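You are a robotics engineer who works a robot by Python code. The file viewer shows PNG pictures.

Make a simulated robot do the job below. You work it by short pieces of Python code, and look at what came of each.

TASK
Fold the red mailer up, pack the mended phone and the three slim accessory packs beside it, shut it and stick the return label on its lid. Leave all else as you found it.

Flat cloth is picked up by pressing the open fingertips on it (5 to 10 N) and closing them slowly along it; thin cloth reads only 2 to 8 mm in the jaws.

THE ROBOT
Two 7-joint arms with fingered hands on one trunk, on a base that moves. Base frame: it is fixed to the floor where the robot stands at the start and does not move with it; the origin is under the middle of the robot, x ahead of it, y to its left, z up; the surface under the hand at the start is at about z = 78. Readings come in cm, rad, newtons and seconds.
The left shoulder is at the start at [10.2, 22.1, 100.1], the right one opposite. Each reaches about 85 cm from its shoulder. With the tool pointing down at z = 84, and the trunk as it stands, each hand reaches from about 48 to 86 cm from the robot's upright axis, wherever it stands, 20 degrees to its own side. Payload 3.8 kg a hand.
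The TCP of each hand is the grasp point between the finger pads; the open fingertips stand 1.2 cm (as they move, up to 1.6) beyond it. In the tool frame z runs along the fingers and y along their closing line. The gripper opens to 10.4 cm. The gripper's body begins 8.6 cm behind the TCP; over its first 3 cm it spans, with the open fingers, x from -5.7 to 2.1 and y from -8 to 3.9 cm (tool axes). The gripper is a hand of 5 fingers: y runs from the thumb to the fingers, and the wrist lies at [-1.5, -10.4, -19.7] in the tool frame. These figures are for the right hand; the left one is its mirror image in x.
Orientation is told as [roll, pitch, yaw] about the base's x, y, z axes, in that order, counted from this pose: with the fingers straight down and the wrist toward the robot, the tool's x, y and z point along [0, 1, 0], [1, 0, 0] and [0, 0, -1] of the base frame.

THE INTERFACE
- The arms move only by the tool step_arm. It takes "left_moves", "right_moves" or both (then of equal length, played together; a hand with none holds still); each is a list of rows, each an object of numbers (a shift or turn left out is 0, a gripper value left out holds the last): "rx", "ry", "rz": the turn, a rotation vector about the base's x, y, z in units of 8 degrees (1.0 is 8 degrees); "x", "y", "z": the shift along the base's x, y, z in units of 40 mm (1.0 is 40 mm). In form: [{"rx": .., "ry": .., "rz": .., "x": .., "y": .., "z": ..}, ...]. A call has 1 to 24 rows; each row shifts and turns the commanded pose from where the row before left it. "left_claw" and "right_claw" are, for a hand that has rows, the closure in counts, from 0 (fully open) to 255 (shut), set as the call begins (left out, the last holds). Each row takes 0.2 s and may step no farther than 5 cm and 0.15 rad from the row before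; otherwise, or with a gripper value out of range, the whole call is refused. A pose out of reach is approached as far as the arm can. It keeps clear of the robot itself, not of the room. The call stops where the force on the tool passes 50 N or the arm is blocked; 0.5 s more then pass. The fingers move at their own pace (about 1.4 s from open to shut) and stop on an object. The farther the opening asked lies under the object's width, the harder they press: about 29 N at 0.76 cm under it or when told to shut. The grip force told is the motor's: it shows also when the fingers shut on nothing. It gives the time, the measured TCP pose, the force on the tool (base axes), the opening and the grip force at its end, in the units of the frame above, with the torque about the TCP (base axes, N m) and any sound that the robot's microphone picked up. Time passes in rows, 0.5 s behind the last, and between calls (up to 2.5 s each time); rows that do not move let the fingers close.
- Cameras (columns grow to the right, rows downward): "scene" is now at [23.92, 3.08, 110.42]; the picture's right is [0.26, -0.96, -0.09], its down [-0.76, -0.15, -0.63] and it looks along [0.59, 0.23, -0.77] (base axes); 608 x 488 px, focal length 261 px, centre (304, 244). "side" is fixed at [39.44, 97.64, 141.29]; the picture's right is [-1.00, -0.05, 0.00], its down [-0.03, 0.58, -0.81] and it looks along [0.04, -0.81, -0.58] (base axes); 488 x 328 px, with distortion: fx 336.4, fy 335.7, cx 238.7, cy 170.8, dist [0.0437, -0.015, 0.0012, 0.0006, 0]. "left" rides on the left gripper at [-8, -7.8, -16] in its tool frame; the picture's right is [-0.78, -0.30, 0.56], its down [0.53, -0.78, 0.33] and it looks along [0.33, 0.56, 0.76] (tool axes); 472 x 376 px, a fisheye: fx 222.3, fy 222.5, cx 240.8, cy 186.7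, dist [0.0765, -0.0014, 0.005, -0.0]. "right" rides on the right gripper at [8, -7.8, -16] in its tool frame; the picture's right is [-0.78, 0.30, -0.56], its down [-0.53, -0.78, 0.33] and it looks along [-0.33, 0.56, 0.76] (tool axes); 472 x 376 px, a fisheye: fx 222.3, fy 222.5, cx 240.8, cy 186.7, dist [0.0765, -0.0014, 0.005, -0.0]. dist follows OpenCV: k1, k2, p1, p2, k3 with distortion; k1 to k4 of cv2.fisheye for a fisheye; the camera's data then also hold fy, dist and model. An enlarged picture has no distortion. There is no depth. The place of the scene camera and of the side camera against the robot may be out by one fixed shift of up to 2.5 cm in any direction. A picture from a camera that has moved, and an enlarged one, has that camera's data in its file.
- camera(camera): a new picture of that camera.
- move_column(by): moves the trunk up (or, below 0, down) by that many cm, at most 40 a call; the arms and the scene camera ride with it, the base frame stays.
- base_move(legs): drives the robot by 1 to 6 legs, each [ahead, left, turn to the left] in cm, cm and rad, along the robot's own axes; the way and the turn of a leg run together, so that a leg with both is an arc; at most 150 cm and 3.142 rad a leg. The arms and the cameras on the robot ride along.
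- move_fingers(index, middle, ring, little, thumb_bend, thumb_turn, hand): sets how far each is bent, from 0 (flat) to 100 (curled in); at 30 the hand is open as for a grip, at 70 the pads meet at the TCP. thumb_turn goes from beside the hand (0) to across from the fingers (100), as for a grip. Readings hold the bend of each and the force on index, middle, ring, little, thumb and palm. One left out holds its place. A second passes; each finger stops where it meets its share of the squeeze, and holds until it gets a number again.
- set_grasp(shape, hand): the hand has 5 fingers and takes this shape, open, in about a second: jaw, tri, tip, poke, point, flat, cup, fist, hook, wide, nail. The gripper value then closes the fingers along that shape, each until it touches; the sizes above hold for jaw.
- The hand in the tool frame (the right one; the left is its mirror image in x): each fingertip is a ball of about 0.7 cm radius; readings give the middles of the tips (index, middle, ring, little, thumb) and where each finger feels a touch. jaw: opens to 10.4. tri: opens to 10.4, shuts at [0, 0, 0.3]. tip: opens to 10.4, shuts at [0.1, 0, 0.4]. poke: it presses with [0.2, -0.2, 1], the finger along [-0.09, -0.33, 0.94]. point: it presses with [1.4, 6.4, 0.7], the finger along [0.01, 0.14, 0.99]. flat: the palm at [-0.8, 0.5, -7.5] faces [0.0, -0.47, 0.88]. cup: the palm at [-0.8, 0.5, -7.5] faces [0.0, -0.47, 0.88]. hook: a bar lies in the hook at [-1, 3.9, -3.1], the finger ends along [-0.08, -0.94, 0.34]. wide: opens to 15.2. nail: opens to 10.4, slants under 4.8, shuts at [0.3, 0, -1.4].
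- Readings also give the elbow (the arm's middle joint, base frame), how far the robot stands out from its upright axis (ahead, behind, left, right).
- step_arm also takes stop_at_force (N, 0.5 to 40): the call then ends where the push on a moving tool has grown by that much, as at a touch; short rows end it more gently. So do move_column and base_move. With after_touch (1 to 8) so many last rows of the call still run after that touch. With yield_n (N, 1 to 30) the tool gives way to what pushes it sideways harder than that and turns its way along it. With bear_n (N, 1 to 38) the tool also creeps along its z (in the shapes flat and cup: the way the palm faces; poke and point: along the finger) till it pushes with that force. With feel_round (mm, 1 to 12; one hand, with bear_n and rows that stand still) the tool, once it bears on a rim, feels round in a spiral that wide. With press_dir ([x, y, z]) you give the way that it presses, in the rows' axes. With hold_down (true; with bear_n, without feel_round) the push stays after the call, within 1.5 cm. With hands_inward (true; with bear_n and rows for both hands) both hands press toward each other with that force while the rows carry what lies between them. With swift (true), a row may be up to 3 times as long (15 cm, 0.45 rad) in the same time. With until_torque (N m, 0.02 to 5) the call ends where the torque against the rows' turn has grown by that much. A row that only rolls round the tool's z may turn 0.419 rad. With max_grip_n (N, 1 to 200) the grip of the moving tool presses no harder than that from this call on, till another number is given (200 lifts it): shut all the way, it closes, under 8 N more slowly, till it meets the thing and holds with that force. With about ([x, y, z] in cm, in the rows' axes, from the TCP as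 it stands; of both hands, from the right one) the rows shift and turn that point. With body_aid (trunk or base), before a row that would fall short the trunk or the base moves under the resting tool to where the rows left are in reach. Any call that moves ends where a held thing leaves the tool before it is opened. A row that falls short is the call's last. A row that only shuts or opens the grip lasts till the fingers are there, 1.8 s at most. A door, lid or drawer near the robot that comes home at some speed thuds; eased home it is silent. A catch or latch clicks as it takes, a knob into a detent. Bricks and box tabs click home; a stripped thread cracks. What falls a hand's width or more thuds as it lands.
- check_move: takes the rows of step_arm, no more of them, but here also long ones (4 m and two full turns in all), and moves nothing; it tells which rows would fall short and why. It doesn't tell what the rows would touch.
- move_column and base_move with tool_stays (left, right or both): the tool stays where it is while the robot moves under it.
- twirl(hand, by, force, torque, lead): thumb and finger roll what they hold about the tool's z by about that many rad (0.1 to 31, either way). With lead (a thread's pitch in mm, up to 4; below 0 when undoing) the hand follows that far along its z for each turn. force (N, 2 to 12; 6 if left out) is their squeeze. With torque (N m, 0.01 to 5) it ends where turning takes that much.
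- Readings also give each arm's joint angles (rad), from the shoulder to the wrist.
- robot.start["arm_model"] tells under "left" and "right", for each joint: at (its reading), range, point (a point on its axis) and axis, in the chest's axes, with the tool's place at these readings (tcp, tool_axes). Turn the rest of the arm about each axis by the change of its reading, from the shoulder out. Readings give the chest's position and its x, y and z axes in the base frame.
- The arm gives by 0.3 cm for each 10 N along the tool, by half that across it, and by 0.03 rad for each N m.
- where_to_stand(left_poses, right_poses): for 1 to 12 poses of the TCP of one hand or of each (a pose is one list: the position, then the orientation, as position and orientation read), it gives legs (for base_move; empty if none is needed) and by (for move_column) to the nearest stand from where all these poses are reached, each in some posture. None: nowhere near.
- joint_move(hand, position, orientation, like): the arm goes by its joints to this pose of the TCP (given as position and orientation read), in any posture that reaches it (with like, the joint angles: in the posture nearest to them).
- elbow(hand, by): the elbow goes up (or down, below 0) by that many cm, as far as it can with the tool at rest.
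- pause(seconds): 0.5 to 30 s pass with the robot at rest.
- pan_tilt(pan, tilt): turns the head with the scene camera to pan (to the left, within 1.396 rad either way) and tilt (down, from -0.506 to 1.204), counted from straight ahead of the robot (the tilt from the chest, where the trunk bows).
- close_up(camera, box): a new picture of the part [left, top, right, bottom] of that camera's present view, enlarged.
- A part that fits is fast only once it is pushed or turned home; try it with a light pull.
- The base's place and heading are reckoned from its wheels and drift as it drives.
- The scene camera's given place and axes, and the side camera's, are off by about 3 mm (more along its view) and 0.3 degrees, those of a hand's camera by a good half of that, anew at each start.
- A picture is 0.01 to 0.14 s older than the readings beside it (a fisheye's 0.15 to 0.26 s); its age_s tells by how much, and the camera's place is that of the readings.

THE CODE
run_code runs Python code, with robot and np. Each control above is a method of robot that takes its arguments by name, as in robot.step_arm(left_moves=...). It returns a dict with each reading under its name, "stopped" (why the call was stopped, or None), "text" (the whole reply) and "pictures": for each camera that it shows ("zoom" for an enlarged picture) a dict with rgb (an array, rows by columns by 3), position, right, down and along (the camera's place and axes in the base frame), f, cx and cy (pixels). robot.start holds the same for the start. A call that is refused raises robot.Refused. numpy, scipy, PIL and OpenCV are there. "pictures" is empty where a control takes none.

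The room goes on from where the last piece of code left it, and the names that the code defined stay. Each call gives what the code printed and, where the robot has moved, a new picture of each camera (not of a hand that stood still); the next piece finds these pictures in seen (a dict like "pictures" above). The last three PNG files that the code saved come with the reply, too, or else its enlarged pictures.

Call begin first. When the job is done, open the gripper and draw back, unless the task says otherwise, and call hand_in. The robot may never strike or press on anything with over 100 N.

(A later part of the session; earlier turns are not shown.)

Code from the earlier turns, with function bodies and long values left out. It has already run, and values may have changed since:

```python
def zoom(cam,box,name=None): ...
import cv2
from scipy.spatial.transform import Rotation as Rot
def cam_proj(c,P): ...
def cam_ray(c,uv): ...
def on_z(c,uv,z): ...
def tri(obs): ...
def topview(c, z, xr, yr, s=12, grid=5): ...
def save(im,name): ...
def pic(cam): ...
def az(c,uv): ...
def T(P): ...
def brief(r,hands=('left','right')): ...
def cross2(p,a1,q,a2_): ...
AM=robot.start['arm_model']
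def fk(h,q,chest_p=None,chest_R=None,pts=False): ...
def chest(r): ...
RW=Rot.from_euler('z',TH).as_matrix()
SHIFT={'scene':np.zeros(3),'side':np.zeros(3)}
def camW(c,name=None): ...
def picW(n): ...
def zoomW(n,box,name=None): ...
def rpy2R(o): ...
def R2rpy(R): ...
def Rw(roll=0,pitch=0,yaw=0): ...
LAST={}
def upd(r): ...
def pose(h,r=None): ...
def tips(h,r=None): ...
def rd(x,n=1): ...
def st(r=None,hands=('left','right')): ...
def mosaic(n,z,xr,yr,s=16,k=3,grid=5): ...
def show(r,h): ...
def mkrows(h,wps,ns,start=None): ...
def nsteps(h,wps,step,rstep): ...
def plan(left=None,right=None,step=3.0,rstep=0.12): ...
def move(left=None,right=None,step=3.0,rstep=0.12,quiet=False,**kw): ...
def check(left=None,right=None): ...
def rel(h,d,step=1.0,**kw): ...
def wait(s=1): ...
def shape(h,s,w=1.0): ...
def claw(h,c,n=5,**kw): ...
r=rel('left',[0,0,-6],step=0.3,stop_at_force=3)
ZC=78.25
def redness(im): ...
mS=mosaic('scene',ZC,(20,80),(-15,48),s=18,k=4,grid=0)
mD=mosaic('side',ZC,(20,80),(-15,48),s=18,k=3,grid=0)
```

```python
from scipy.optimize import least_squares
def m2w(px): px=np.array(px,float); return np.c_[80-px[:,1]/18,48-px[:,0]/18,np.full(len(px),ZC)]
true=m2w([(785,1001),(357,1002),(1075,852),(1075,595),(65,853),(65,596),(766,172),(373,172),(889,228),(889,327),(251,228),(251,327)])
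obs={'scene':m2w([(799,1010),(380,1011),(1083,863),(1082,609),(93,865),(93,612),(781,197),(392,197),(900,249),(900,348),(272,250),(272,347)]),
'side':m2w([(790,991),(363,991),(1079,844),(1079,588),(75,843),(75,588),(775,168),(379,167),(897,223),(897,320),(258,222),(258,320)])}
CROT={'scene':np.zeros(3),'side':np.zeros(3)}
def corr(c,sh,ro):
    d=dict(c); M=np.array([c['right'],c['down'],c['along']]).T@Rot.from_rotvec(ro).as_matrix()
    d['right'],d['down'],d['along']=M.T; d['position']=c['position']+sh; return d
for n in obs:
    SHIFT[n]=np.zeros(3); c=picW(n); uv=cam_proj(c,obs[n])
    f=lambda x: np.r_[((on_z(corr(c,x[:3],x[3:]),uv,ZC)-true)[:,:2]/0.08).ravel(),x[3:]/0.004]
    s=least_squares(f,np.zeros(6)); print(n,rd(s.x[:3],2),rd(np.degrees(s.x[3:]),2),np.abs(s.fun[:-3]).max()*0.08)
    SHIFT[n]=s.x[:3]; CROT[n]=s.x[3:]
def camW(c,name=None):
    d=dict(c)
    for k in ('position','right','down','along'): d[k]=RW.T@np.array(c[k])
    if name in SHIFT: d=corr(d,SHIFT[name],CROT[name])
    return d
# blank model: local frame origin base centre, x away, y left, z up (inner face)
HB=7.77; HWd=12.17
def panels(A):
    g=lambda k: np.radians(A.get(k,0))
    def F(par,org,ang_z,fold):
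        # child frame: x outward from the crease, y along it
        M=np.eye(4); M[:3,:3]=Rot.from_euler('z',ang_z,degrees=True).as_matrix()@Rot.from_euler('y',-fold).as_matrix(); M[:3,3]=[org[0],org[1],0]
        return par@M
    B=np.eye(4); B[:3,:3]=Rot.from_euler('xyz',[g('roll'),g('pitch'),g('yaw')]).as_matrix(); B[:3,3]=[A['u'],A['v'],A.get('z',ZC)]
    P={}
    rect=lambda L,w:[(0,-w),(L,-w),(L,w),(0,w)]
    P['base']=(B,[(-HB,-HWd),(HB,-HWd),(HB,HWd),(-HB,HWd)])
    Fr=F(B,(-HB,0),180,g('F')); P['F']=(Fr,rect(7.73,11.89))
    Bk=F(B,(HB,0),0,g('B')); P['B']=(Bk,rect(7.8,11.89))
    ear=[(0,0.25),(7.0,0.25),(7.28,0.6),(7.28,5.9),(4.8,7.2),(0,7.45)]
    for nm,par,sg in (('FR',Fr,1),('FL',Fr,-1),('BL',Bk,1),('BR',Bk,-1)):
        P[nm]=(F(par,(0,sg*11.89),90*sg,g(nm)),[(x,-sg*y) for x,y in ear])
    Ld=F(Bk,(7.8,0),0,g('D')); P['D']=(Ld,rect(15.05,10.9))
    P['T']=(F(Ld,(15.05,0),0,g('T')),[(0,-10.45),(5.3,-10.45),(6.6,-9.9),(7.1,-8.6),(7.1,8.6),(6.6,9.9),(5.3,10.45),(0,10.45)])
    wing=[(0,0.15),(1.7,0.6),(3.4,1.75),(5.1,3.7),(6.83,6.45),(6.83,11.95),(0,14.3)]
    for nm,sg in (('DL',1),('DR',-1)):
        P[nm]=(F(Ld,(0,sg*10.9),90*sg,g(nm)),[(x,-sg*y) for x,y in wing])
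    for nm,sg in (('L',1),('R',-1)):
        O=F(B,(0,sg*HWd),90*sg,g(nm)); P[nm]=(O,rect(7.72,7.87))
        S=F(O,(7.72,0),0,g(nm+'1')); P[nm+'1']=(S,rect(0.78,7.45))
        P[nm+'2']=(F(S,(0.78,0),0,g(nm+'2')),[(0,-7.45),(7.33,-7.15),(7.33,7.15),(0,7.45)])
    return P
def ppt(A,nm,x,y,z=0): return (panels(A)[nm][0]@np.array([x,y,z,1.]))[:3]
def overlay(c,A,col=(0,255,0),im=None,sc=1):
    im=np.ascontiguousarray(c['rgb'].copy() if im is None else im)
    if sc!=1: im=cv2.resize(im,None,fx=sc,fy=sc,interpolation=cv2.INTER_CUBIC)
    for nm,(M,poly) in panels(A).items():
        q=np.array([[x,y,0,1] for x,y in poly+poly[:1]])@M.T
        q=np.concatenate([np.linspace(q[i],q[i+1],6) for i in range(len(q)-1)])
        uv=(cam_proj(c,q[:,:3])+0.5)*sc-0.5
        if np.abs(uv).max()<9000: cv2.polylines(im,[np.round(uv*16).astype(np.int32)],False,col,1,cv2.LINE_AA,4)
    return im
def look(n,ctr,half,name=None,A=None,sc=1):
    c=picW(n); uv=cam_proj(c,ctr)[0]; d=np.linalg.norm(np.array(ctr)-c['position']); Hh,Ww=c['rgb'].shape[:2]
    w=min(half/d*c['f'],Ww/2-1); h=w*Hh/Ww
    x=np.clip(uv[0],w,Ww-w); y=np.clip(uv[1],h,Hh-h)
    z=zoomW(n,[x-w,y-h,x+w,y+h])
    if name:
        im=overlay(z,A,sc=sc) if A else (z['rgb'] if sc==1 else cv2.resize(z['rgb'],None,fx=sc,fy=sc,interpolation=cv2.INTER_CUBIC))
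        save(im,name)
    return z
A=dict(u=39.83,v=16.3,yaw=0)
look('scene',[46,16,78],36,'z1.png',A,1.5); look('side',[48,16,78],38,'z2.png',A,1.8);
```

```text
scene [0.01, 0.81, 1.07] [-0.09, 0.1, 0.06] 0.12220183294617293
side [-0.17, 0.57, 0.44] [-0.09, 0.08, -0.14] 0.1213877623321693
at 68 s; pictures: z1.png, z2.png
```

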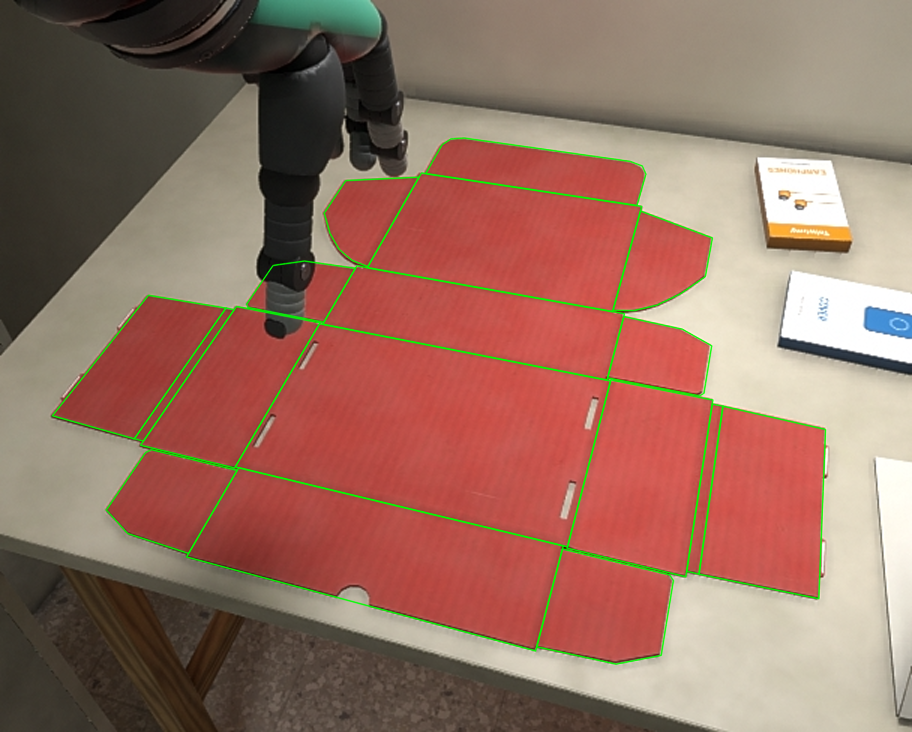

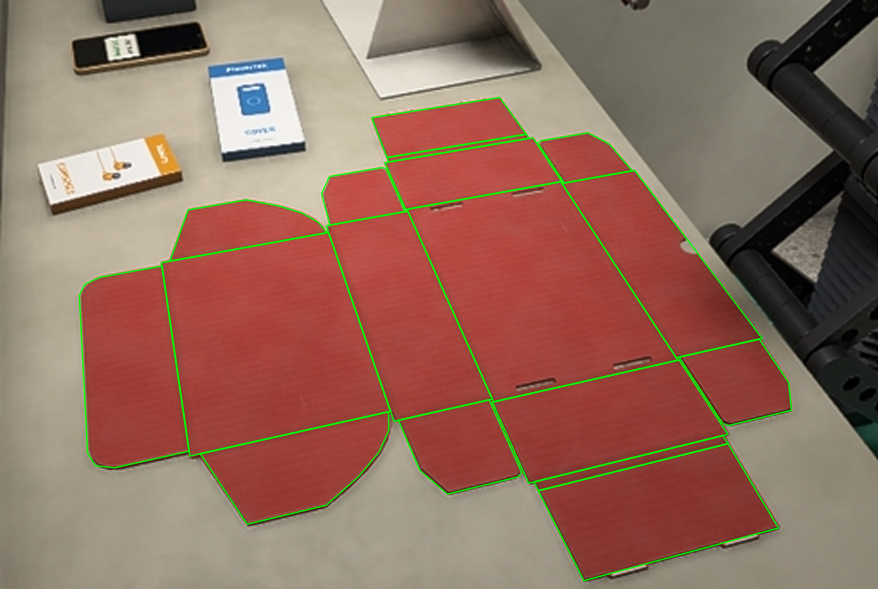

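```python
def chestW(r=None):
    p,R=chest(r or LAST); return RW.T@p,RW.T@R
def ik_step(h,q,p,R,cp,cR,it=12):
    rg=np.array(AM[h]['range']); q=np.array(q,float)
    for i in range(it):
        pp,RR,P,Ax=fk(h,q,cp,cR,True)
        U,_,Vt=np.linalg.svd(RR); RR=U@Vt
        e=np.r_[(p-pp)/20,Rot.from_matrix(R@RR.T).as_rotvec()]
        if np.linalg.norm(e)<2e-3: break
        J=np.r_[np.cross(Ax,pp-P).T/20,Ax.T]
        dq=J.T@np.linalg.solve(J@J.T+2e-3*np.eye(6),e)
        sat=((q+dq<rg[:,0])|(q+dq>rg[:,1]))
        if sat.any():
            J=J*(~sat); dq=J.T@np.linalg.solve(J@J.T+2e-3*np.eye(6),e)
        q=np.clip(q+np.clip(dq,-.3,.3),rg[:,0],rg[:,1])
    return q,np.linalg.norm(e),P
def hand_spheres(h,p,R):
    m=1 if h=='right' else -1
    L=[([-1.5,-10.4,-19.7],4.5),([-1.5,-7.5,-16],4.2),([-1.5,-4.5,-12.5],4.2),([-1.5,-1.5,-10],3.8),([-3.5,1,-8.5],2.2),([0.3,1.5,-8.5],2.2),([8,-7.8,-16],2.8),([4,-9,-17],1.5)]
    return [(p+R@(np.array(c)*[m,1,1]),r_) for c,r_ in L]
def arm_spheres(h,P,p,R):
    S=hand_spheres(h,p,R)+[(P[3],7.8),(P[5],5.0)]
    S+=[(P[3]+(P[5]-P[3])*t,4.8) for t in (.25,.4,.55,.7,.85)]+[(P[1]+(P[3]-P[1])*t,6) for t in (.4,.7)]
    return S
def room_clear(c,r_):
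    d={}
    d['part']=np.hypot(max(c[0]-28.5,0),max(53.3-c[1],0))-r_
    d['wall']=84.3-c[0]-r_
    d['table']=np.linalg.norm([max(22.5-c[0],0),max(c[1]-52,0),max(c[2]-78.1,0)])-r_
    a_=np.array([25.8,78.1]);b_=np.array([41.5,105]);c_=np.array([45.5,78.1]);x=np.array([c[0],c[2]])
    def sd_(a,b): t=np.clip((x-a)@(b-a)/((b-a)@(b-a)),0,1); return np.linalg.norm(x-a-t*(b-a))
    cr=lambda a,b:(b-a)[0]*(x-a)[1]-(b-a)[1]*(x-a)[0]
    ins=cr(a_,b_)<0 and cr(b_,c_)<0 and x[1]>78
    d['sign']=np.hypot(0 if ins else min(sd_(a_,b_),sd_(b_,c_)),max(c[1]+15.3,0))-r_
    d['rwall']=c[1]+63-r_
    return d
def predict(left=None,right=None,verbose=True,base=None,q0=None):
    cp,cR=base or chestW(); W={h:w for h,w in (('left',left),('right',right)) if w is not None}
    W={h:([w] if isinstance(w,tuple) else w) for h,w in W.items()}
    ns=np.max([nsteps(h,w,3,0.15) for h,w in W.items()],0); tr={}; res={}
    for h in ('left','right'):
        q=np.array(LAST[h+'_joint angles']); p,R=pose(h); T_=[]; mn={}; emax=0
        for (p1,R1),n in zip(W.get(h,[(None,None)]*len(ns)),ns):
            p1=p if p1 is None else np.asarray(p1,float); R1=R if R1 is None else R1
            w=Rot.from_matrix(R1@R.T).as_rotvec()
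            for k in range(1,n+1):
                pk=p+(p1-p)*k/n; Rk=Rot.from_rotvec(w*k/n).as_matrix()@R
                q,e,P=ik_step(h,q,pk,Rk,cp,cR); emax=max(emax,e); S=arm_spheres(h,P,pk,Rk); T_.append(S)
                for c,r_ in S:
                    for kk,v in room_clear(c,r_).items(): mn[kk]=min(mn.get(kk,99),v)
            p,R=p1,R1
        tr[h]=T_; res[h]=mn
        if verbose and h in W: print(' pred',h,'err %.3f'%emax,'q',rd(q,2),'elb',rd(P[3]),{k:round(float(v),1) for k,v in mn.items() if v<10})
    dm=min(np.linalg.norm(a[0]-b[0])-a[1]-b[1] for Sl,Sr in zip(tr['left'],tr['right']) for a in Sl for b in Sr)
    if verbose: print(' pred arm-arm %.1f'%dm)
    return res,dm
shape('left','nail'); claw('left',170)
tgt=([32,10,108],Rw(0,0,0))
Rv=Rot.from_euler('z',-65,degrees=True).as_matrix()@Rw(roll=-25)
predict(left=([34,10,106],Rv)); check(left=([34,10,106],Rv))
```

```text
pred left err 0.000 q [1.12, 0.5, -0.43, 1.42, 1.57, -1.84, -0.28] elb [11.6, 31.3, 105.7] {'part': 6.6}
 pred arm-arm 23.0
every row is in reach
left fingertips at the last pose, as now bent (base frame): [[30.8, 18.9, 107.2], [30.6, 22.6, 109.8], [31.7, 24.1, 109.8], [32.6, 25.1, 110.0], [27.6, 22.6, 107.3]]
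at 73 s; pictures: scene, left, side
```

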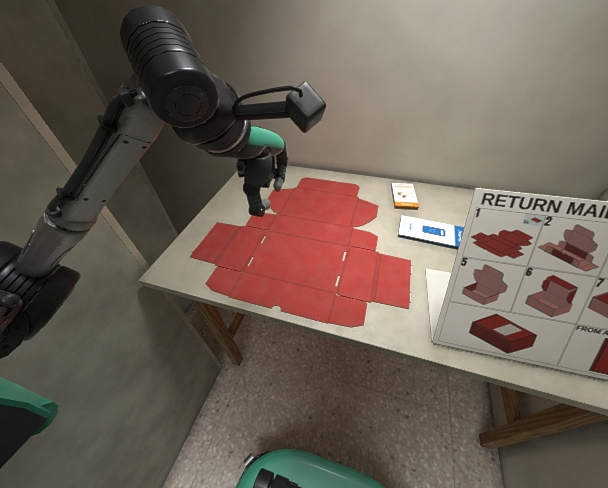

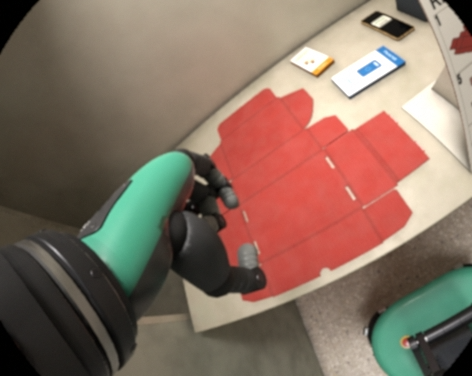

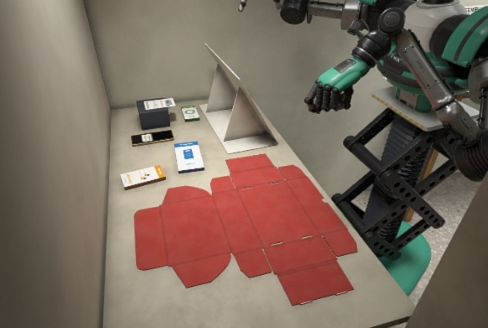

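```python
Rv=Rw(yaw=-60)
move(left=([33,10,108],Rv))
def planeview(c,o,ex,ey,xr,yr,s=50,grid=1):
    H=int((yr[1]-yr[0])*s);W=int((xr[1]-xr[0])*s)
    X,Y=np.meshgrid(xr[0]+np.arange(W)/s,yr[0]+np.arange(H)/s)
    P=o+X.reshape(-1,1)*ex+Y.reshape(-1,1)*ey
    uv=cam_proj(c,P).reshape(H,W,2).astype(np.float32)
    im=cv2.remap(np.ascontiguousarray(c['rgb']),uv[...,0],uv[...,1],cv2.INTER_CUBIC)
    im=np.clip(255*(im/255.)**0.7,0,255).astype(np.uint8)
    for x in np.arange(np.ceil(xr[0]),xr[1],grid):
        cv2.putText(im,'%g'%x,(int((x-xr[0])*s)-6,12),0,0.4,(255,255,0),1)
        for y in np.arange(np.ceil(yr[0]),yr[1],grid):
            cv2.drawMarker(im,(int((x-xr[0])*s),int((y-yr[0])*s)),(0,255,255),cv2.MARKER_CROSS,4,1)
    for y in np.arange(np.ceil(yr[0]),yr[1],grid): cv2.putText(im,'%g'%y,(2,int((y-yr[0])*s)+4),0,0.4,(255,255,0),1)
    return im
def handview(h,name,x=0,cam='scene'):
    p,R=pose(h); z=look(cam,p+R@[0,0,-5],14)
    save(planeview(z,p+R[:,0]*x,R[:,1],R[:,2],(-10,11),(-14,3),s=42),name); print(LAST[h+'_fingertips'],LAST[h+'_bend'])
handview('left','h1.png',-0.2)
upd(robot.move_fingers(index=95,hand='left')); wait(1.5)
handview('left','h2.png',-0.2)
shape('left','jaw',2)
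handview('left','h3.png',-0.3)
```

```text
t=74.9 stopped=None
  left p [32.9, 9.96, 108.17] rpy [-0.0, 0.1, -60.5] F [-0.4, 0.4, -0.1] w 3.41 ff [0.0, 0.0, 0.0, 0.1, 0.0, 0.0] elb [9.1, 35.5, 106.7]
[[-0.17, 2.35, -1.28], [0.91, -0.35, -4.65], [2.46, -0.75, -5.55], [3.71, -0.82, -6.16], [-0.15, -2.43, -1.54]] [68.0, 93.0, 95.0, 96.0, 48.0, 100.0]
[[-0.5, -1.24, -4.94], [0.91, -0.35, -4.65], [2.46, -0.75, -5.55], [3.71, -0.82, -6.16], [-0.15, -2.43, -1.54]] [95.0, 93.0, 95.0, 96.0, 48.0, 100.0]
[[-0.57, 5.41, 0.37], [1.09, 5.9, 0.41], [2.71, 5.92, 0.02], [4.33, 5.76, -1.87], [0.02, -6.06, 0.22]] [33.0, 30.0, 30.0, 30.0, 33.0, 97.0]
at 81 s; pictures: scene, left, side, h1.png, h2.png, h3.png
```

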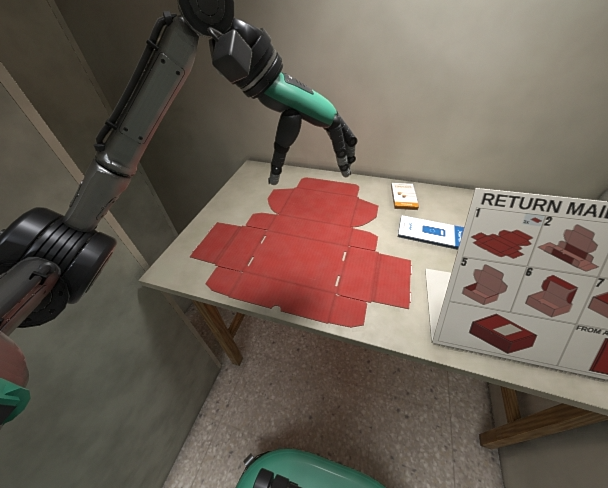

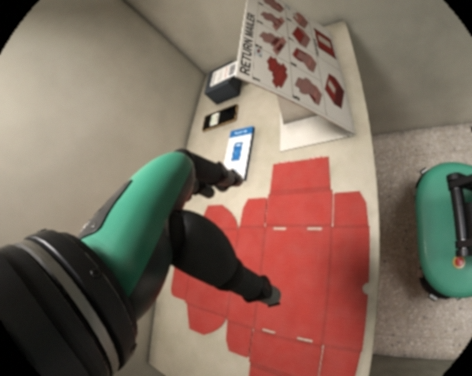

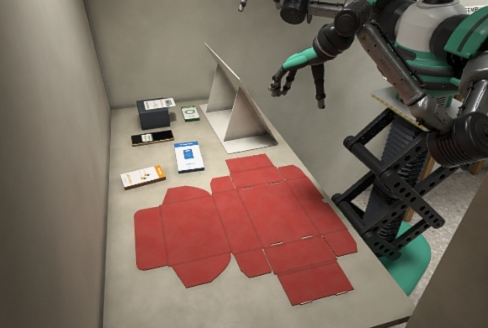

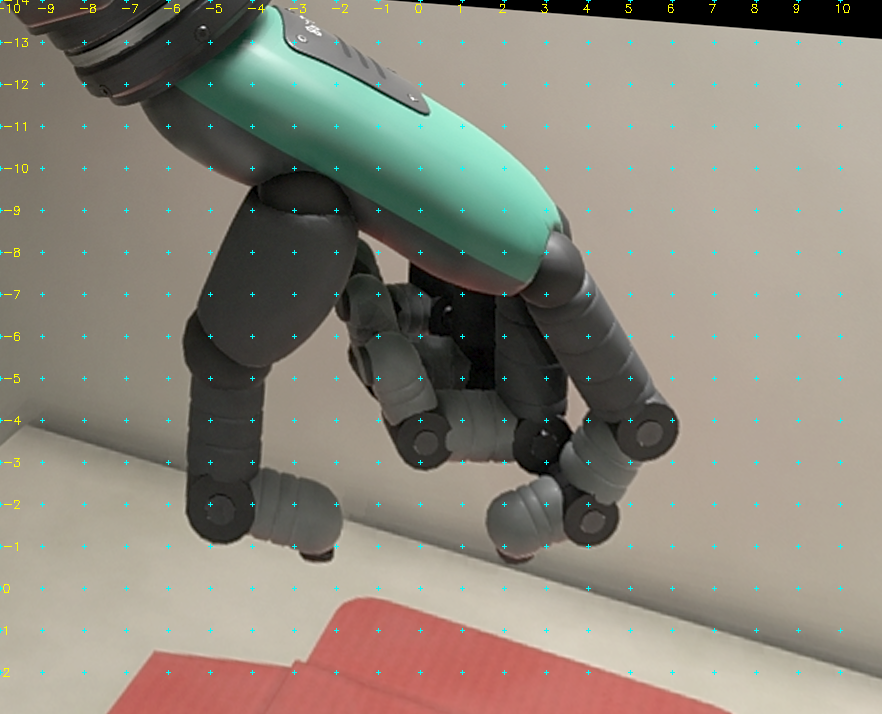

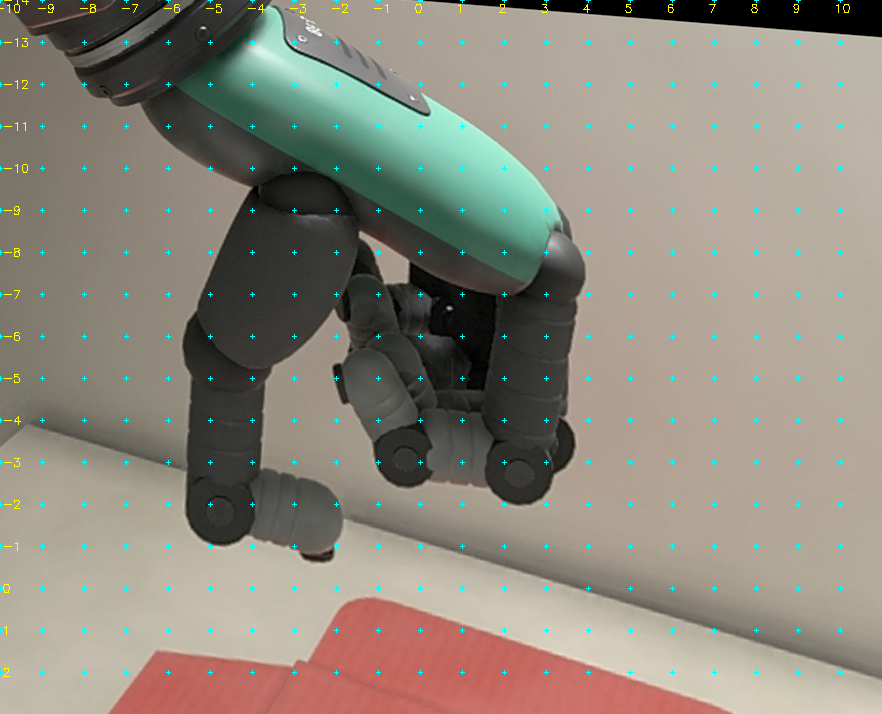

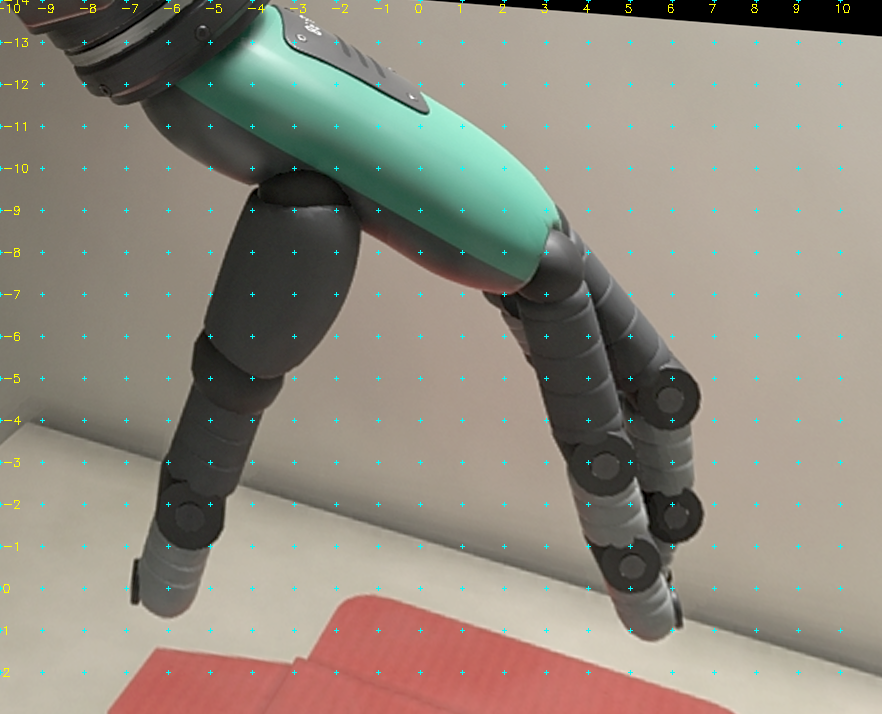

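```python
shape('right','jaw',0)
L=([25,24,100],Rw()); Rr=[([30,-8,115],Rw(yaw=25)),([30,0,102],Rw(yaw=50))]
predict(left=L); move(left=L)
predict(right=Rr); check(right=Rr)
```

```text
pred left err 0.001 q [0.15, 1.28, 0.13, 2.42, 1.04, -1.43, 0.78] elb [-8.9, 46.3, 109.6] {'part': -0.8}
 pred arm-arm 26.4
t=83.9 stopped=None
  left p [25.2, 23.77, 99.84] rpy [0.2, 0.1, -0.0] F [-0.5, -0.2, -0.3] w 9.79 ff [0.0, 0.1, 0.0, 0.0, 0.0, 0.0] elb [-8.6, 46.1, 109.3]
 pred right err 0.000 q [1.25, 0.46, -0.99, 1.94, 1.06, -1.45, 0.38] elb [13.8, -36.7, 107.5] {}
 pred arm-arm 11.2
every row is in reach
right fingertips at the last pose, as now bent (base frame): [[29.9, 15.4, 101.8], [31.6, 15.0, 101.7], [33.2, 14.4, 102.1], [34.5, 13.6, 103.9], [26.3, 4.3, 101.9]]
at 84 s; pictures: scene, left, side
```

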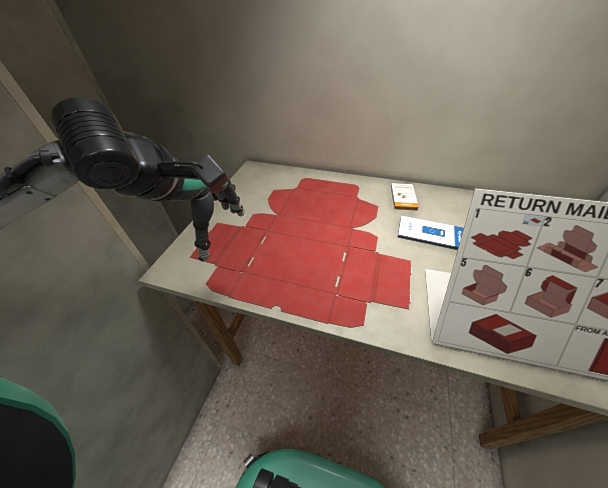

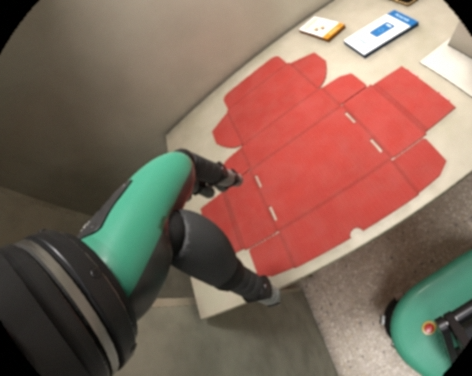

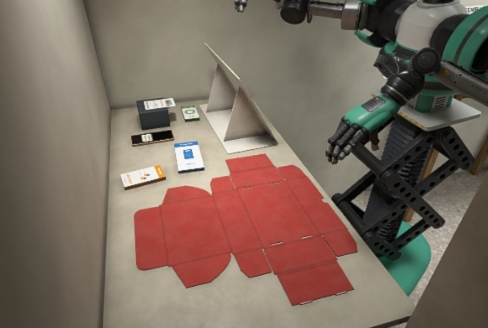

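```python
print(LAST['stands out'], [l for l in LAST['text'].split('\n') if 'sound' in l or 'hear' in l])
r=upd(robot.elbow(hand='left',by=-14)); st(r,('left',)); print(r['left_joint angles'],r['stands out'])
_move=move
KNOWN=set(LAST.keys())
def notes(r):
    for l in r['text'].split('\n'):
        k=l.split(':')[0]
        if k not in r and not l.startswith('stopped') and 'joints allow' not in l: print('  NOTE',l)
    for k in r:
        if k not in KNOWN and 'touch' not in k and 'joints allow' not in k: print('  KEY',k,r[k])
def move(left=None,right=None,step=3.0,rstep=0.12,quiet=False,guard=True,**kw):
    if guard:
        res,dm=predict(left,right,verbose=False)
        bad=[(h,k,round(v,1)) for h,w in (('left',left),('right',right)) if w is not None for k,v in res[h].items() if v<(2.0 if k in('part','rwall') else 0.5)]
        if bad or dm<0.0:
            predict(left,right); raise RuntimeError('guard %s arm-arm %.1f'%(bad,dm))
    rows=plan(left,right,step,rstep); n=len(next(iter(rows.values())))
    for i in range(0,n,24):
        r=upd(robot.step_arm(**{h+'_moves':v[i:i+24] for h,v in rows.items()},**kw)); notes(r)
        if r['stopped']: break
    if not quiet or r['stopped']: st(r,tuple(rows))
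    return r
move(right=Rr)
print(LAST['stands out'])
```

```text
[56.5, 34.4, 57.8, 47.9] []
t=85.3 stopped=None
  left p [25.23, 23.79, 99.8] rpy [0.0, 0.1, -0.1] F [0.2, 0.3, -0.3] w 9.79 ff [0.0, 0.1, 0.0, 0.1, 0.0, 0.0] elb [-5.0, 36.8, 95.6]
[0.302, 0.677, 0.138, 2.416, 0.703, -1.859, 0.422] [56.5, 34.4, 48.4, 47.9]
t=88.1 stopped=None
  right p [29.92, 0.13, 102.04] rpy [0.1, 0.1, 49.9] F [0.2, -0.3, 0.1] w 9.85 ff [0.1, 0.0, 0.0, 0.0, 0.1, 0.0] elb [14.2, -37.9, 110.1]
[54.0, 34.4, 48.5, 40.8]
at 88 s; pictures: scene, right, side
```

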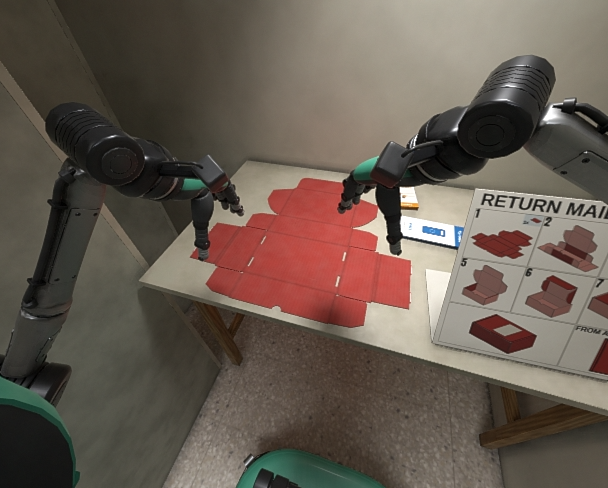

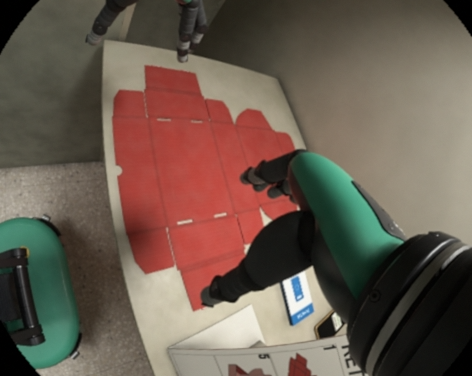

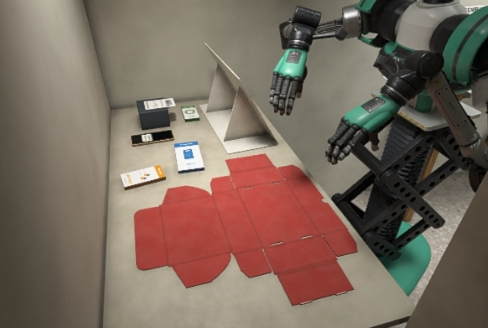

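```python
r=upd(robot.base_move(legs=[[5,0,0],[0,0,0.26]])); st(r); print(r['robot x, y, heading'],r['stands out'])
upd(robot.pan_tilt(pan=0.1,tilt=0.75))
def fit_flat(A,cams,keys=('u','v','yaw'),it=2,skip=()):
    # edge based fit of the model to red silhouette edges
    A=dict(A)
    for k_ in range(it):
        obs=[]
        for c in cams:
            red=redness(cv2.GaussianBlur(c['rgb'],(0,0),0.8)); Hh,Ww=red.shape
            for nm,(M,poly) in panels(A).items():
                if nm in skip: continue
                for i in range(len(poly)):
                    a_,b_=np.array(poly[i]),np.array(poly[(i+1)%len(poly)]); Ls=np.linalg.norm(b_-a_)
                    for t in np.linspace(0,1,int(Ls/0.8)+2)[1:-1]:
                        l=a_+(b_-a_)*t; P=(M@[l[0],l[1],0,1])[:3]; P2=(M@[*(l+(b_-a_)/Ls*0.1),0,1])[:3]
                        uv=cam_proj(c,[P,P2]); d=uv[1]-uv[0]; d/=np.linalg.norm(d)+1e-9; n=np.array([-d[1],d[0]])
                        S=np.arange(-14,14.1,0.5) if k_==0 else np.arange(-6,6.1,0.5); q=(uv[0]+S[:,None]*n).astype(np.float32)
                        if q.min()<1 or q[:,0].max()>Ww-2 or q[:,1].max()>Hh-2: continue
                        v=cv2.remap(red,q[None,:,0],q[None,:,1],cv2.INTER_LINEAR)[0]; br=cv2.remap(c['rgb'][...,1],q[None,:,0],q[None,:,1],cv2.INTER_LINEAR)[0]
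                        if abs(v[0]-v[-1])<0.2 or br[0 if v[0]<v[-1] else -1]<90: continue
                        mid=(v[0]+v[-1])/2; ix=np.where(np.diff(np.sign(v-mid))!=0)[0]
                        if len(ix)!=1: continue
                        j=ix[0]; s_=S[j]+0.5*(mid-v[j])/(v[j+1]-v[j]); obs.append((c,nm,l,uv[0]+s_*n,n))
        def f(x):
            B=dict(A); B.update(zip(keys,x)); Pn=panels(B)
            return np.array([(cam_proj(c,(Pn[nm][0]@[l[0],l[1],0,1])[:3])[0]-q)@n for c,nm,l,q,n in obs])
        s=least_squares(f,[A.get(k,0) for k in keys],loss='soft_l1',f_scale=1.0); A.update({k:round(float(v),2) for k,v in zip(keys,s.x)})
    print('fit',len(obs),'rms %.2f'%np.sqrt(np.mean(s.fun**2)),{k:A[k] for k in keys})
    return A
zs=look('scene',[46,16,78],36); A1=fit_flat(A,[zs])
zl=look('left',[40,14,78],26); A2=fit_flat(A,[zl])
zr=look('right',[40,16,78],26); A3=fit_flat(A,[zr])
zd=look('side',[48,16,78],38); A4=fit_flat(A,[zd])
save(overlay(zs,A1,sc=1.5),'z1.png')
```

```text
t=90.1 stopped=None
  left p [21.62, 33.61, 99.82] rpy [0.2, 0.2, 15.1] F [-1.2, -0.0, -0.2] w 9.79 ff [0.0, 0.0, 0.2, 0.0, 0.1, 0.1] elb [-10.7, 38.5, 95.6]
  right p [32.45, 12.13, 102.14] rpy [0.1, 0.3, 65.1] F [-0.3, 0.1, 0.5] w 9.85 ff [0.0, 0.0, 0.0, 0.1, 0.0, 0.0] elb [26.8, -28.6, 110.1]
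[-8.91, -7.11, 0.599] [54.0, 34.3, 48.4, 40.9]
fit 249 rms 1.36 {'u': 39.85, 'v': 16.42, 'yaw': 0.12}
fit 221 rms 1.26 {'u': 39.7, 'v': 16.33, 'yaw': -0.01}
fit 174 rms 1.09 {'u': 39.47, 'v': 16.33, 'yaw': -0.08}
fit 240 rms 0.60 {'u': 39.78, 'v': 16.33, 'yaw': 0.1}
at 91 s; pictures: scene, right, left, side, z1.png
```

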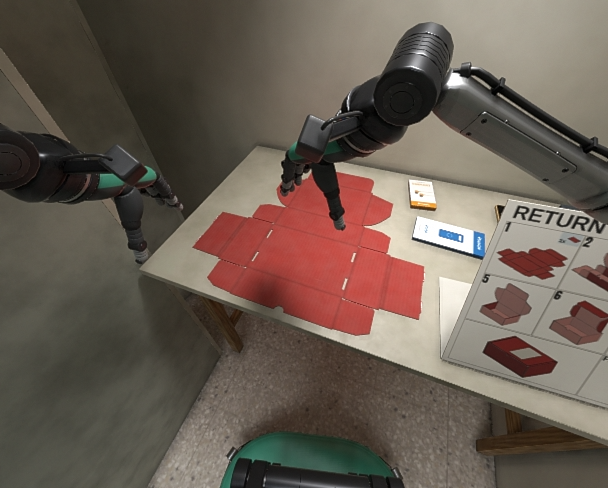

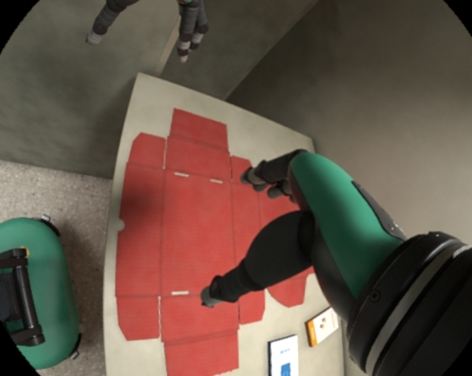

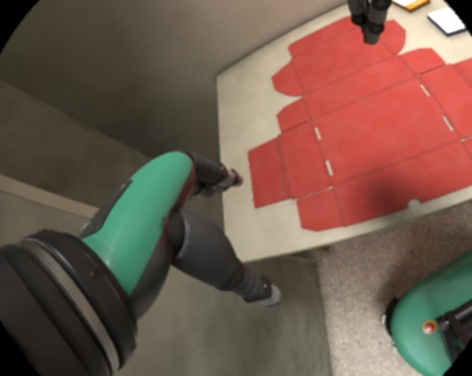

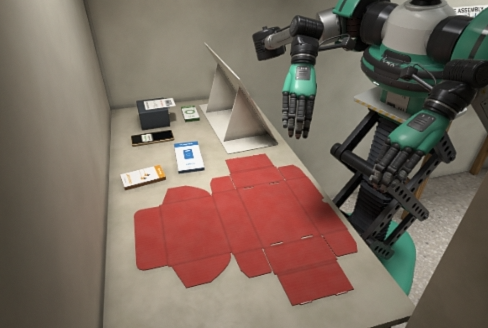

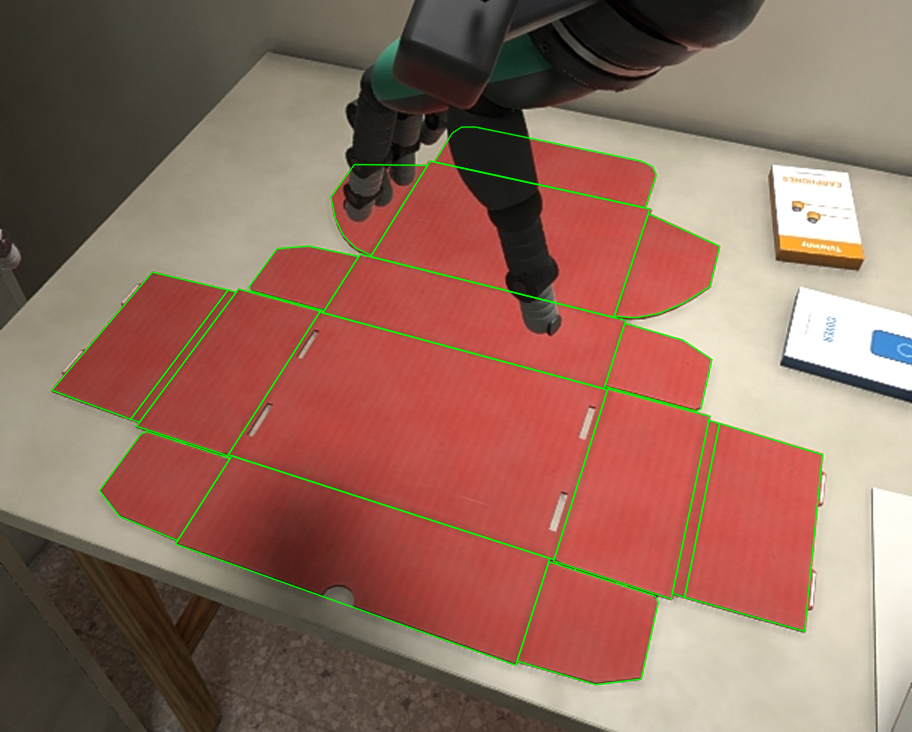

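```python
A=dict(u=39.75,v=16.35,yaw=0.05)
move(right=[([41.5,12,90],Rw(yaw=75)),([41.8,12,80.2],Rw(yaw=75))])
r=upd(robot.step_arm(right_moves=[{}]*8,bear_n=12,hold_down=True)); st(r,('right',)); notes(r); print(rd(tips('right'),2))
def thumbnail(h):
    shape(h,'nail',0.5); claw(h,170); upd(robot.move_fingers(index=95,hand=h)); wait(1); print(LAST[h+'_fingertips'])
thumbnail('left')
move(left=[([25.3,25,88],Rw()),([25.3,25,78.6],Rw())])
r=rel('left',[0,0,-2],step=0.15,stop_at_force=2); print(r.get('left_touch'), rd(tips('left')[4],2))
look('side',[25,25,80],9,'z1.png',sc=1.5); look('left',[24,25,78],7,'z2.png');
```

```text
t=93.7 stopped=None
  right p [41.89, 11.82, 80.13] rpy [0.2, 0.1, 74.9] F [0.6, -0.2, 0.4] w 9.85 ff [0.1, 0.0, 0.0, 0.0, 0.0, 0.0] elb [24.0, -27.2, 102.6]
t=95.8 stopped=None
  right p [42.04, 11.77, 79.34] rpy [-0.3, -1.4, 74.9] F [-0.9, -5.0, 12.6] w 9.66 ff [0.0, 12.0, 0.0, 0.0, 0.4, 0.0] elb [23.7, -27.1, 102.0]
  KEY right_still pressing with 12
[[42.99, 17.46, 79.09], [44.6, 17.07, 79.1], [46.23, 16.73, 79.46], [47.59, 16.03, 81.31], [40.45, 5.92, 79.02]]
[[-0.53, -1.23, -4.86], [0.83, -0.38, -4.67], [2.51, -0.73, -5.54], [3.73, -0.86, -6.17], [-0.21, -2.45, -1.49]]
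  KEY right_still pressing with 12
t=105.6 stopped=None
  left p [25.64, 25.01, 78.76] rpy [0.2, 0.1, 0.0] F [-0.2, 0.5, 0.2] w 2.2 ff [0.1, 0.0, 0.0, 0.1, 0.0, 0.0] elb [-16.2, 34.7, 93.0]
  KEY right_still pressing with 12
  KEY stopped in row 12 (left hand) the force on the tool changed by as much as was asked; the commanded pose now lies on the row's line, as far along as the tool got
t=108.4 stopped=stopped in row 12 (left hand): the force on the tool changed by as much as was asked; the commanded pose now lies on the row's line, as far along as the tool got
  left p [25.45, 25.23, 77.12] rpy [0.2, -0.1, 0.2] F [0.9, 0.0, 0.7] w 2.19 ff [0.0, 0.0, 0.0, 0.0, 0.1, 0.0] elb [-16.8, 34.2, 93.1]
None [23.0, 25.01, 78.6]
at 109 s; pictures: scene, right, left, side, z1.png, z2.png
```

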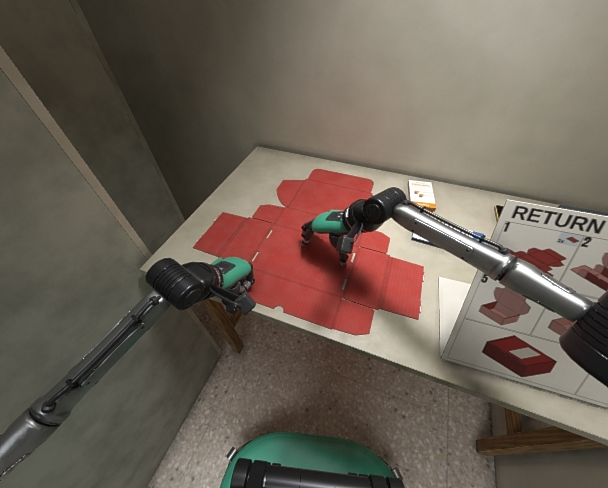

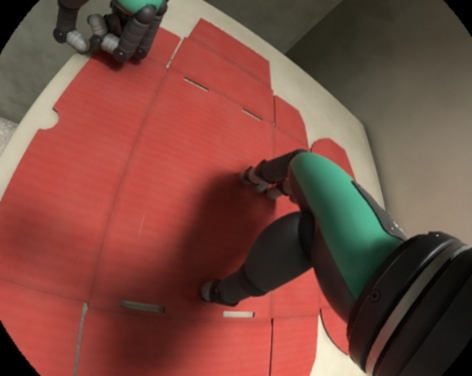

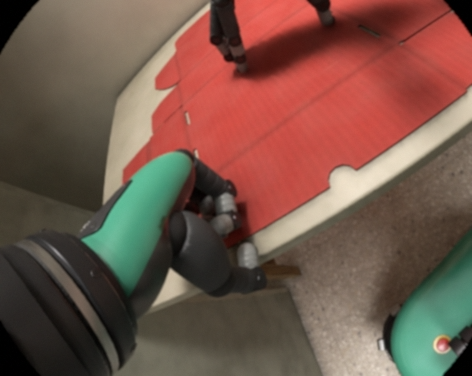

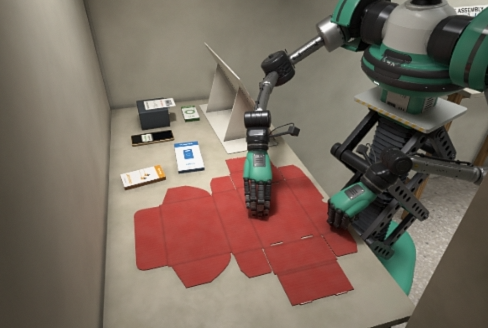

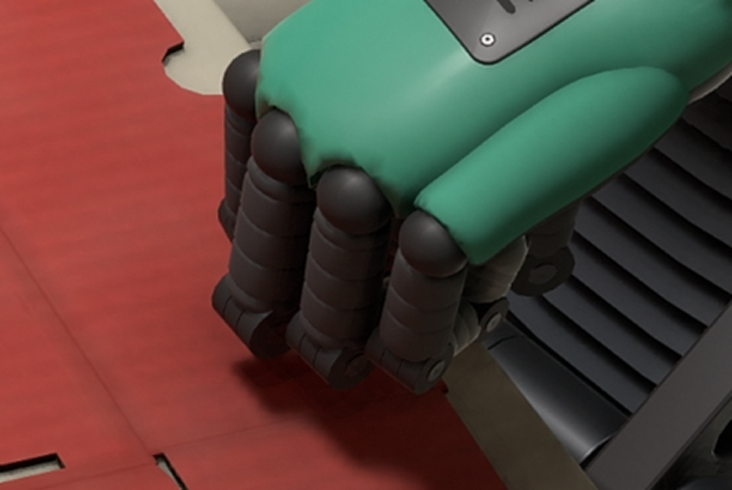

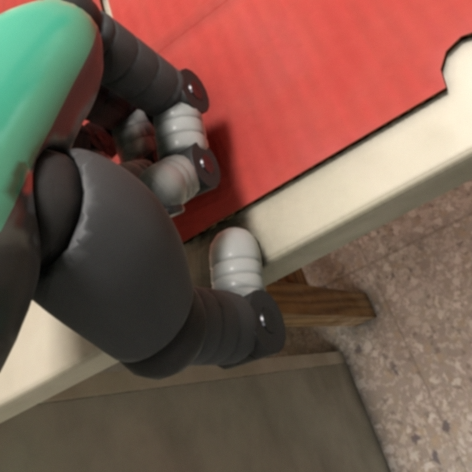

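```python
def notes(r):
    for l in r['text'].split('\n'):
        k=l.split(':')[0]
        if k not in KNOWN and not l.startswith('stopped') and 'joints allow' not in l and 'touch:' not in l and 'still pressing' not in l: print('  NOTE',l)
def rotl(R,ax,deg): return R@Rot.from_euler(ax,deg,degrees=True).as_matrix()
p,R=pose('right')
# tool x rotation: + lowers the +y side (fingers); we want the thumb lower
rows=mkrows('right',[(p,rotl(R,'x',-2.0))],[4])
r=upd(robot.step_arm(right_moves=rows+[{}]*6,bear_n=14,hold_down=True)); st(r,('right',))
r=upd(robot.step_arm(left_moves=[{}]*8,bear_n=3)); st(r); print(r.get('left_touch'), rd(tips('left')[4],2))
```

```text
t=113.2 stopped=None
  right p [42.15, 11.86, 79.31] rpy [-0.3, -1.4, 75.1] F [1.0, 2.0, 13.4] w 9.18 ff [0.0, 2.3, 0.0, 0.1, 11.7, 0.1] elb [23.7, -27.2, 102.0]
t=115.2 stopped=None
  left p [25.25, 25.27, 77.3] rpy [0.2, 0.0, 0.2] F [1.1, -0.3, 1.8] w 2.13 ff [0.0, 0.0, 0.1, 0.0, 2.5, 0.0] elb [-16.9, 34.0, 92.9]
  right p [41.88, 11.96, 79.34] rpy [-0.4, -1.5, 75.0] F [1.3, 1.8, 14.6] w 9.19 ff [0.0, 2.5, 0.0, 0.1, 11.4, 0.0] elb [23.7, -27.2, 102.0]
[None, None, None, None, [-0.12, -2.44, -0.83]] [22.81, 25.05, 78.79]
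at 115 s; pictures: scene, side
```

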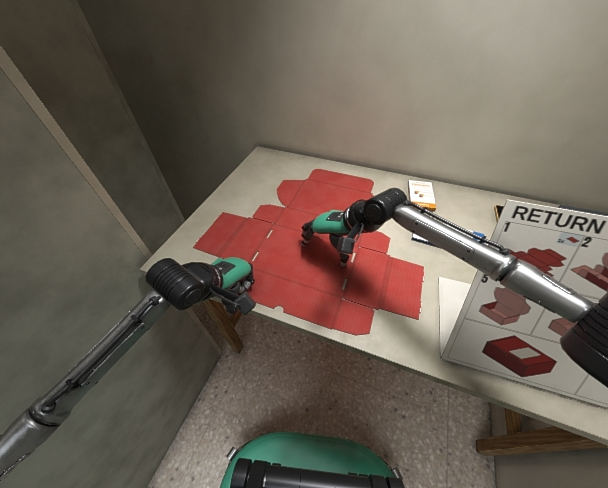

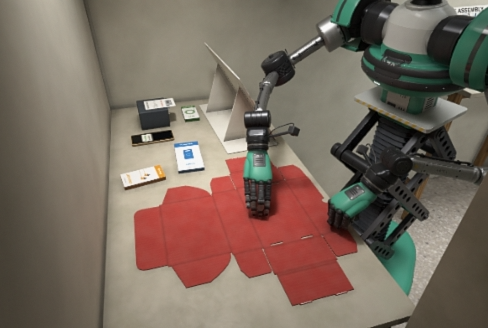

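```python
def about(p,R,pt_tool,R2):
    pt=np.asarray(pt_tool,float); return p+R@pt-R2@pt
p,R=pose('right')
r=upd(robot.step_arm(right_moves=mkrows('right',[(p,rotl(R,'x',0.7))],[2])+[{}]*5,bear_n=14,hold_down=True)); st(r,('right',))
p,R=pose('left'); R2=rotl(R,'x',6)
print(rd(np.degrees(R2rpy(R2))))
R2=Rw(pitch=8)
r=upd(robot.step_arm(left_moves=mkrows('left',[(about(p,R,[-0.12,-1.9,-0.8],R2)+[0.3,0,0],R2)],[5])+[{}]*4,bear_n=2.5,press_dir=[0,0,-1])); st(r,('left',)); print(r.get('left_touch'), rd(tips('left')[4],2))
def drow(d,n=1):
    d=RW@np.asarray(d,float)/4/n; return [dict(x=float(d[0]),y=float(d[1]),z=float(d[2]))]*n
for i in range(5):
    r=upd(robot.step_arm(left_moves=drow([0.25,0,0],2)+[{}]*2,bear_n=2.5,press_dir=[0,0,-1])); st(r,('left',)); print('   ',r.get('left_touch'), rd(tips('left')[4],2))
    if (RW.T@r['left_ft_force'])[0]<-5: break
look('right',[24,25,78.5],5,'z1.png',sc=1.5); look('left',[24,25,78],5,'z2.png');
```

```text
t=118.9 stopped=None
  right p [41.91, 12.0, 79.33] rpy [-0.1, -1.5, 75.2] F [-0.1, 0.6, 14.2] w 9.26 ff [0.0, 5.0, 0.0, 0.0, 9.6, 0.0] elb [24.0, -27.2, 102.0]
[0.2, 6.0, 0.2]
t=120.9 stopped=None
  left p [25.43, 25.18, 77.03] rpy [-0.1, 7.9, -0.1] F [-2.1, -0.5, 3.6] w 2.15 ff [0.0, 0.0, 0.1, 0.0, 3.8, 0.0] elb [-13.7, 34.1, 92.8]
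[None, None, None, None, [0.2, -1.98, -0.84]] [23.14, 25.15, 78.88]
t=121.9 stopped=None
  left p [25.62, 25.39, 76.85] rpy [-0.1, 8.0, -0.1] F [-0.6, 0.3, 2.6] w 2.15 ff [0.0, 0.0, 0.0, 0.1, 2.2, 0.0] elb [-13.6, 34.5, 92.7]
    [None, None, None, None, [0.12, -1.95, -0.74]] [23.33, 25.36, 78.71]
t=122.9 stopped=None
  left p [26.09, 25.1, 76.98] rpy [-0.2, 7.8, -0.3] F [-0.7, 0.2, 3.0] w 2.15 ff [0.0, 0.1, 0.0, 0.0, 2.5, 0.0] elb [-13.3, 34.1, 92.8]
    [None, None, None, None, [0.24, -1.9, -0.82]] [23.8, 25.08, 78.83]
t=124.0 stopped=None
  left p [26.12, 25.27, 77.02] rpy [-0.2, 8.0, -0.3] F [-3.4, -0.5, 2.9] w 2.22 ff [0.0, 0.0, 0.0, 0.0, 4.4, 0.1] elb [-12.7, 34.6, 92.8]
    [None, None, None, None, [0.0, -1.94, -0.83]] [23.72, 25.08, 78.84]
t=125.0 stopped=None
  left p [26.43, 25.26, 77.02] rpy [-0.2, 8.0, -0.2] F [-5.0, 1.2, 4.0] w 2.3 ff [0.0, 0.1, 0.0, 0.1, 6.7, 0.0] elb [-12.6, 33.9, 92.7]
    [None, None, None, None, [-0.11, -2.08, -0.88]] [23.96, 25.03, 78.7]
t=126.4 stopped=None
  left p [26.49, 25.18, 77.2] rpy [-0.2, 7.9, -0.3] F [-4.3, 0.6, 2.8] w 2.39 ff [0.0, 0.1, 0.1, 0.1, 7.2, 0.0] elb [-12.7, 34.2, 92.5]
    [None, None, None, None, [0.04, -2.17, -0.82]] [24.08, 25.13, 78.94]
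at 127 s; pictures: scene, left, side, z1.png, z2.png
```

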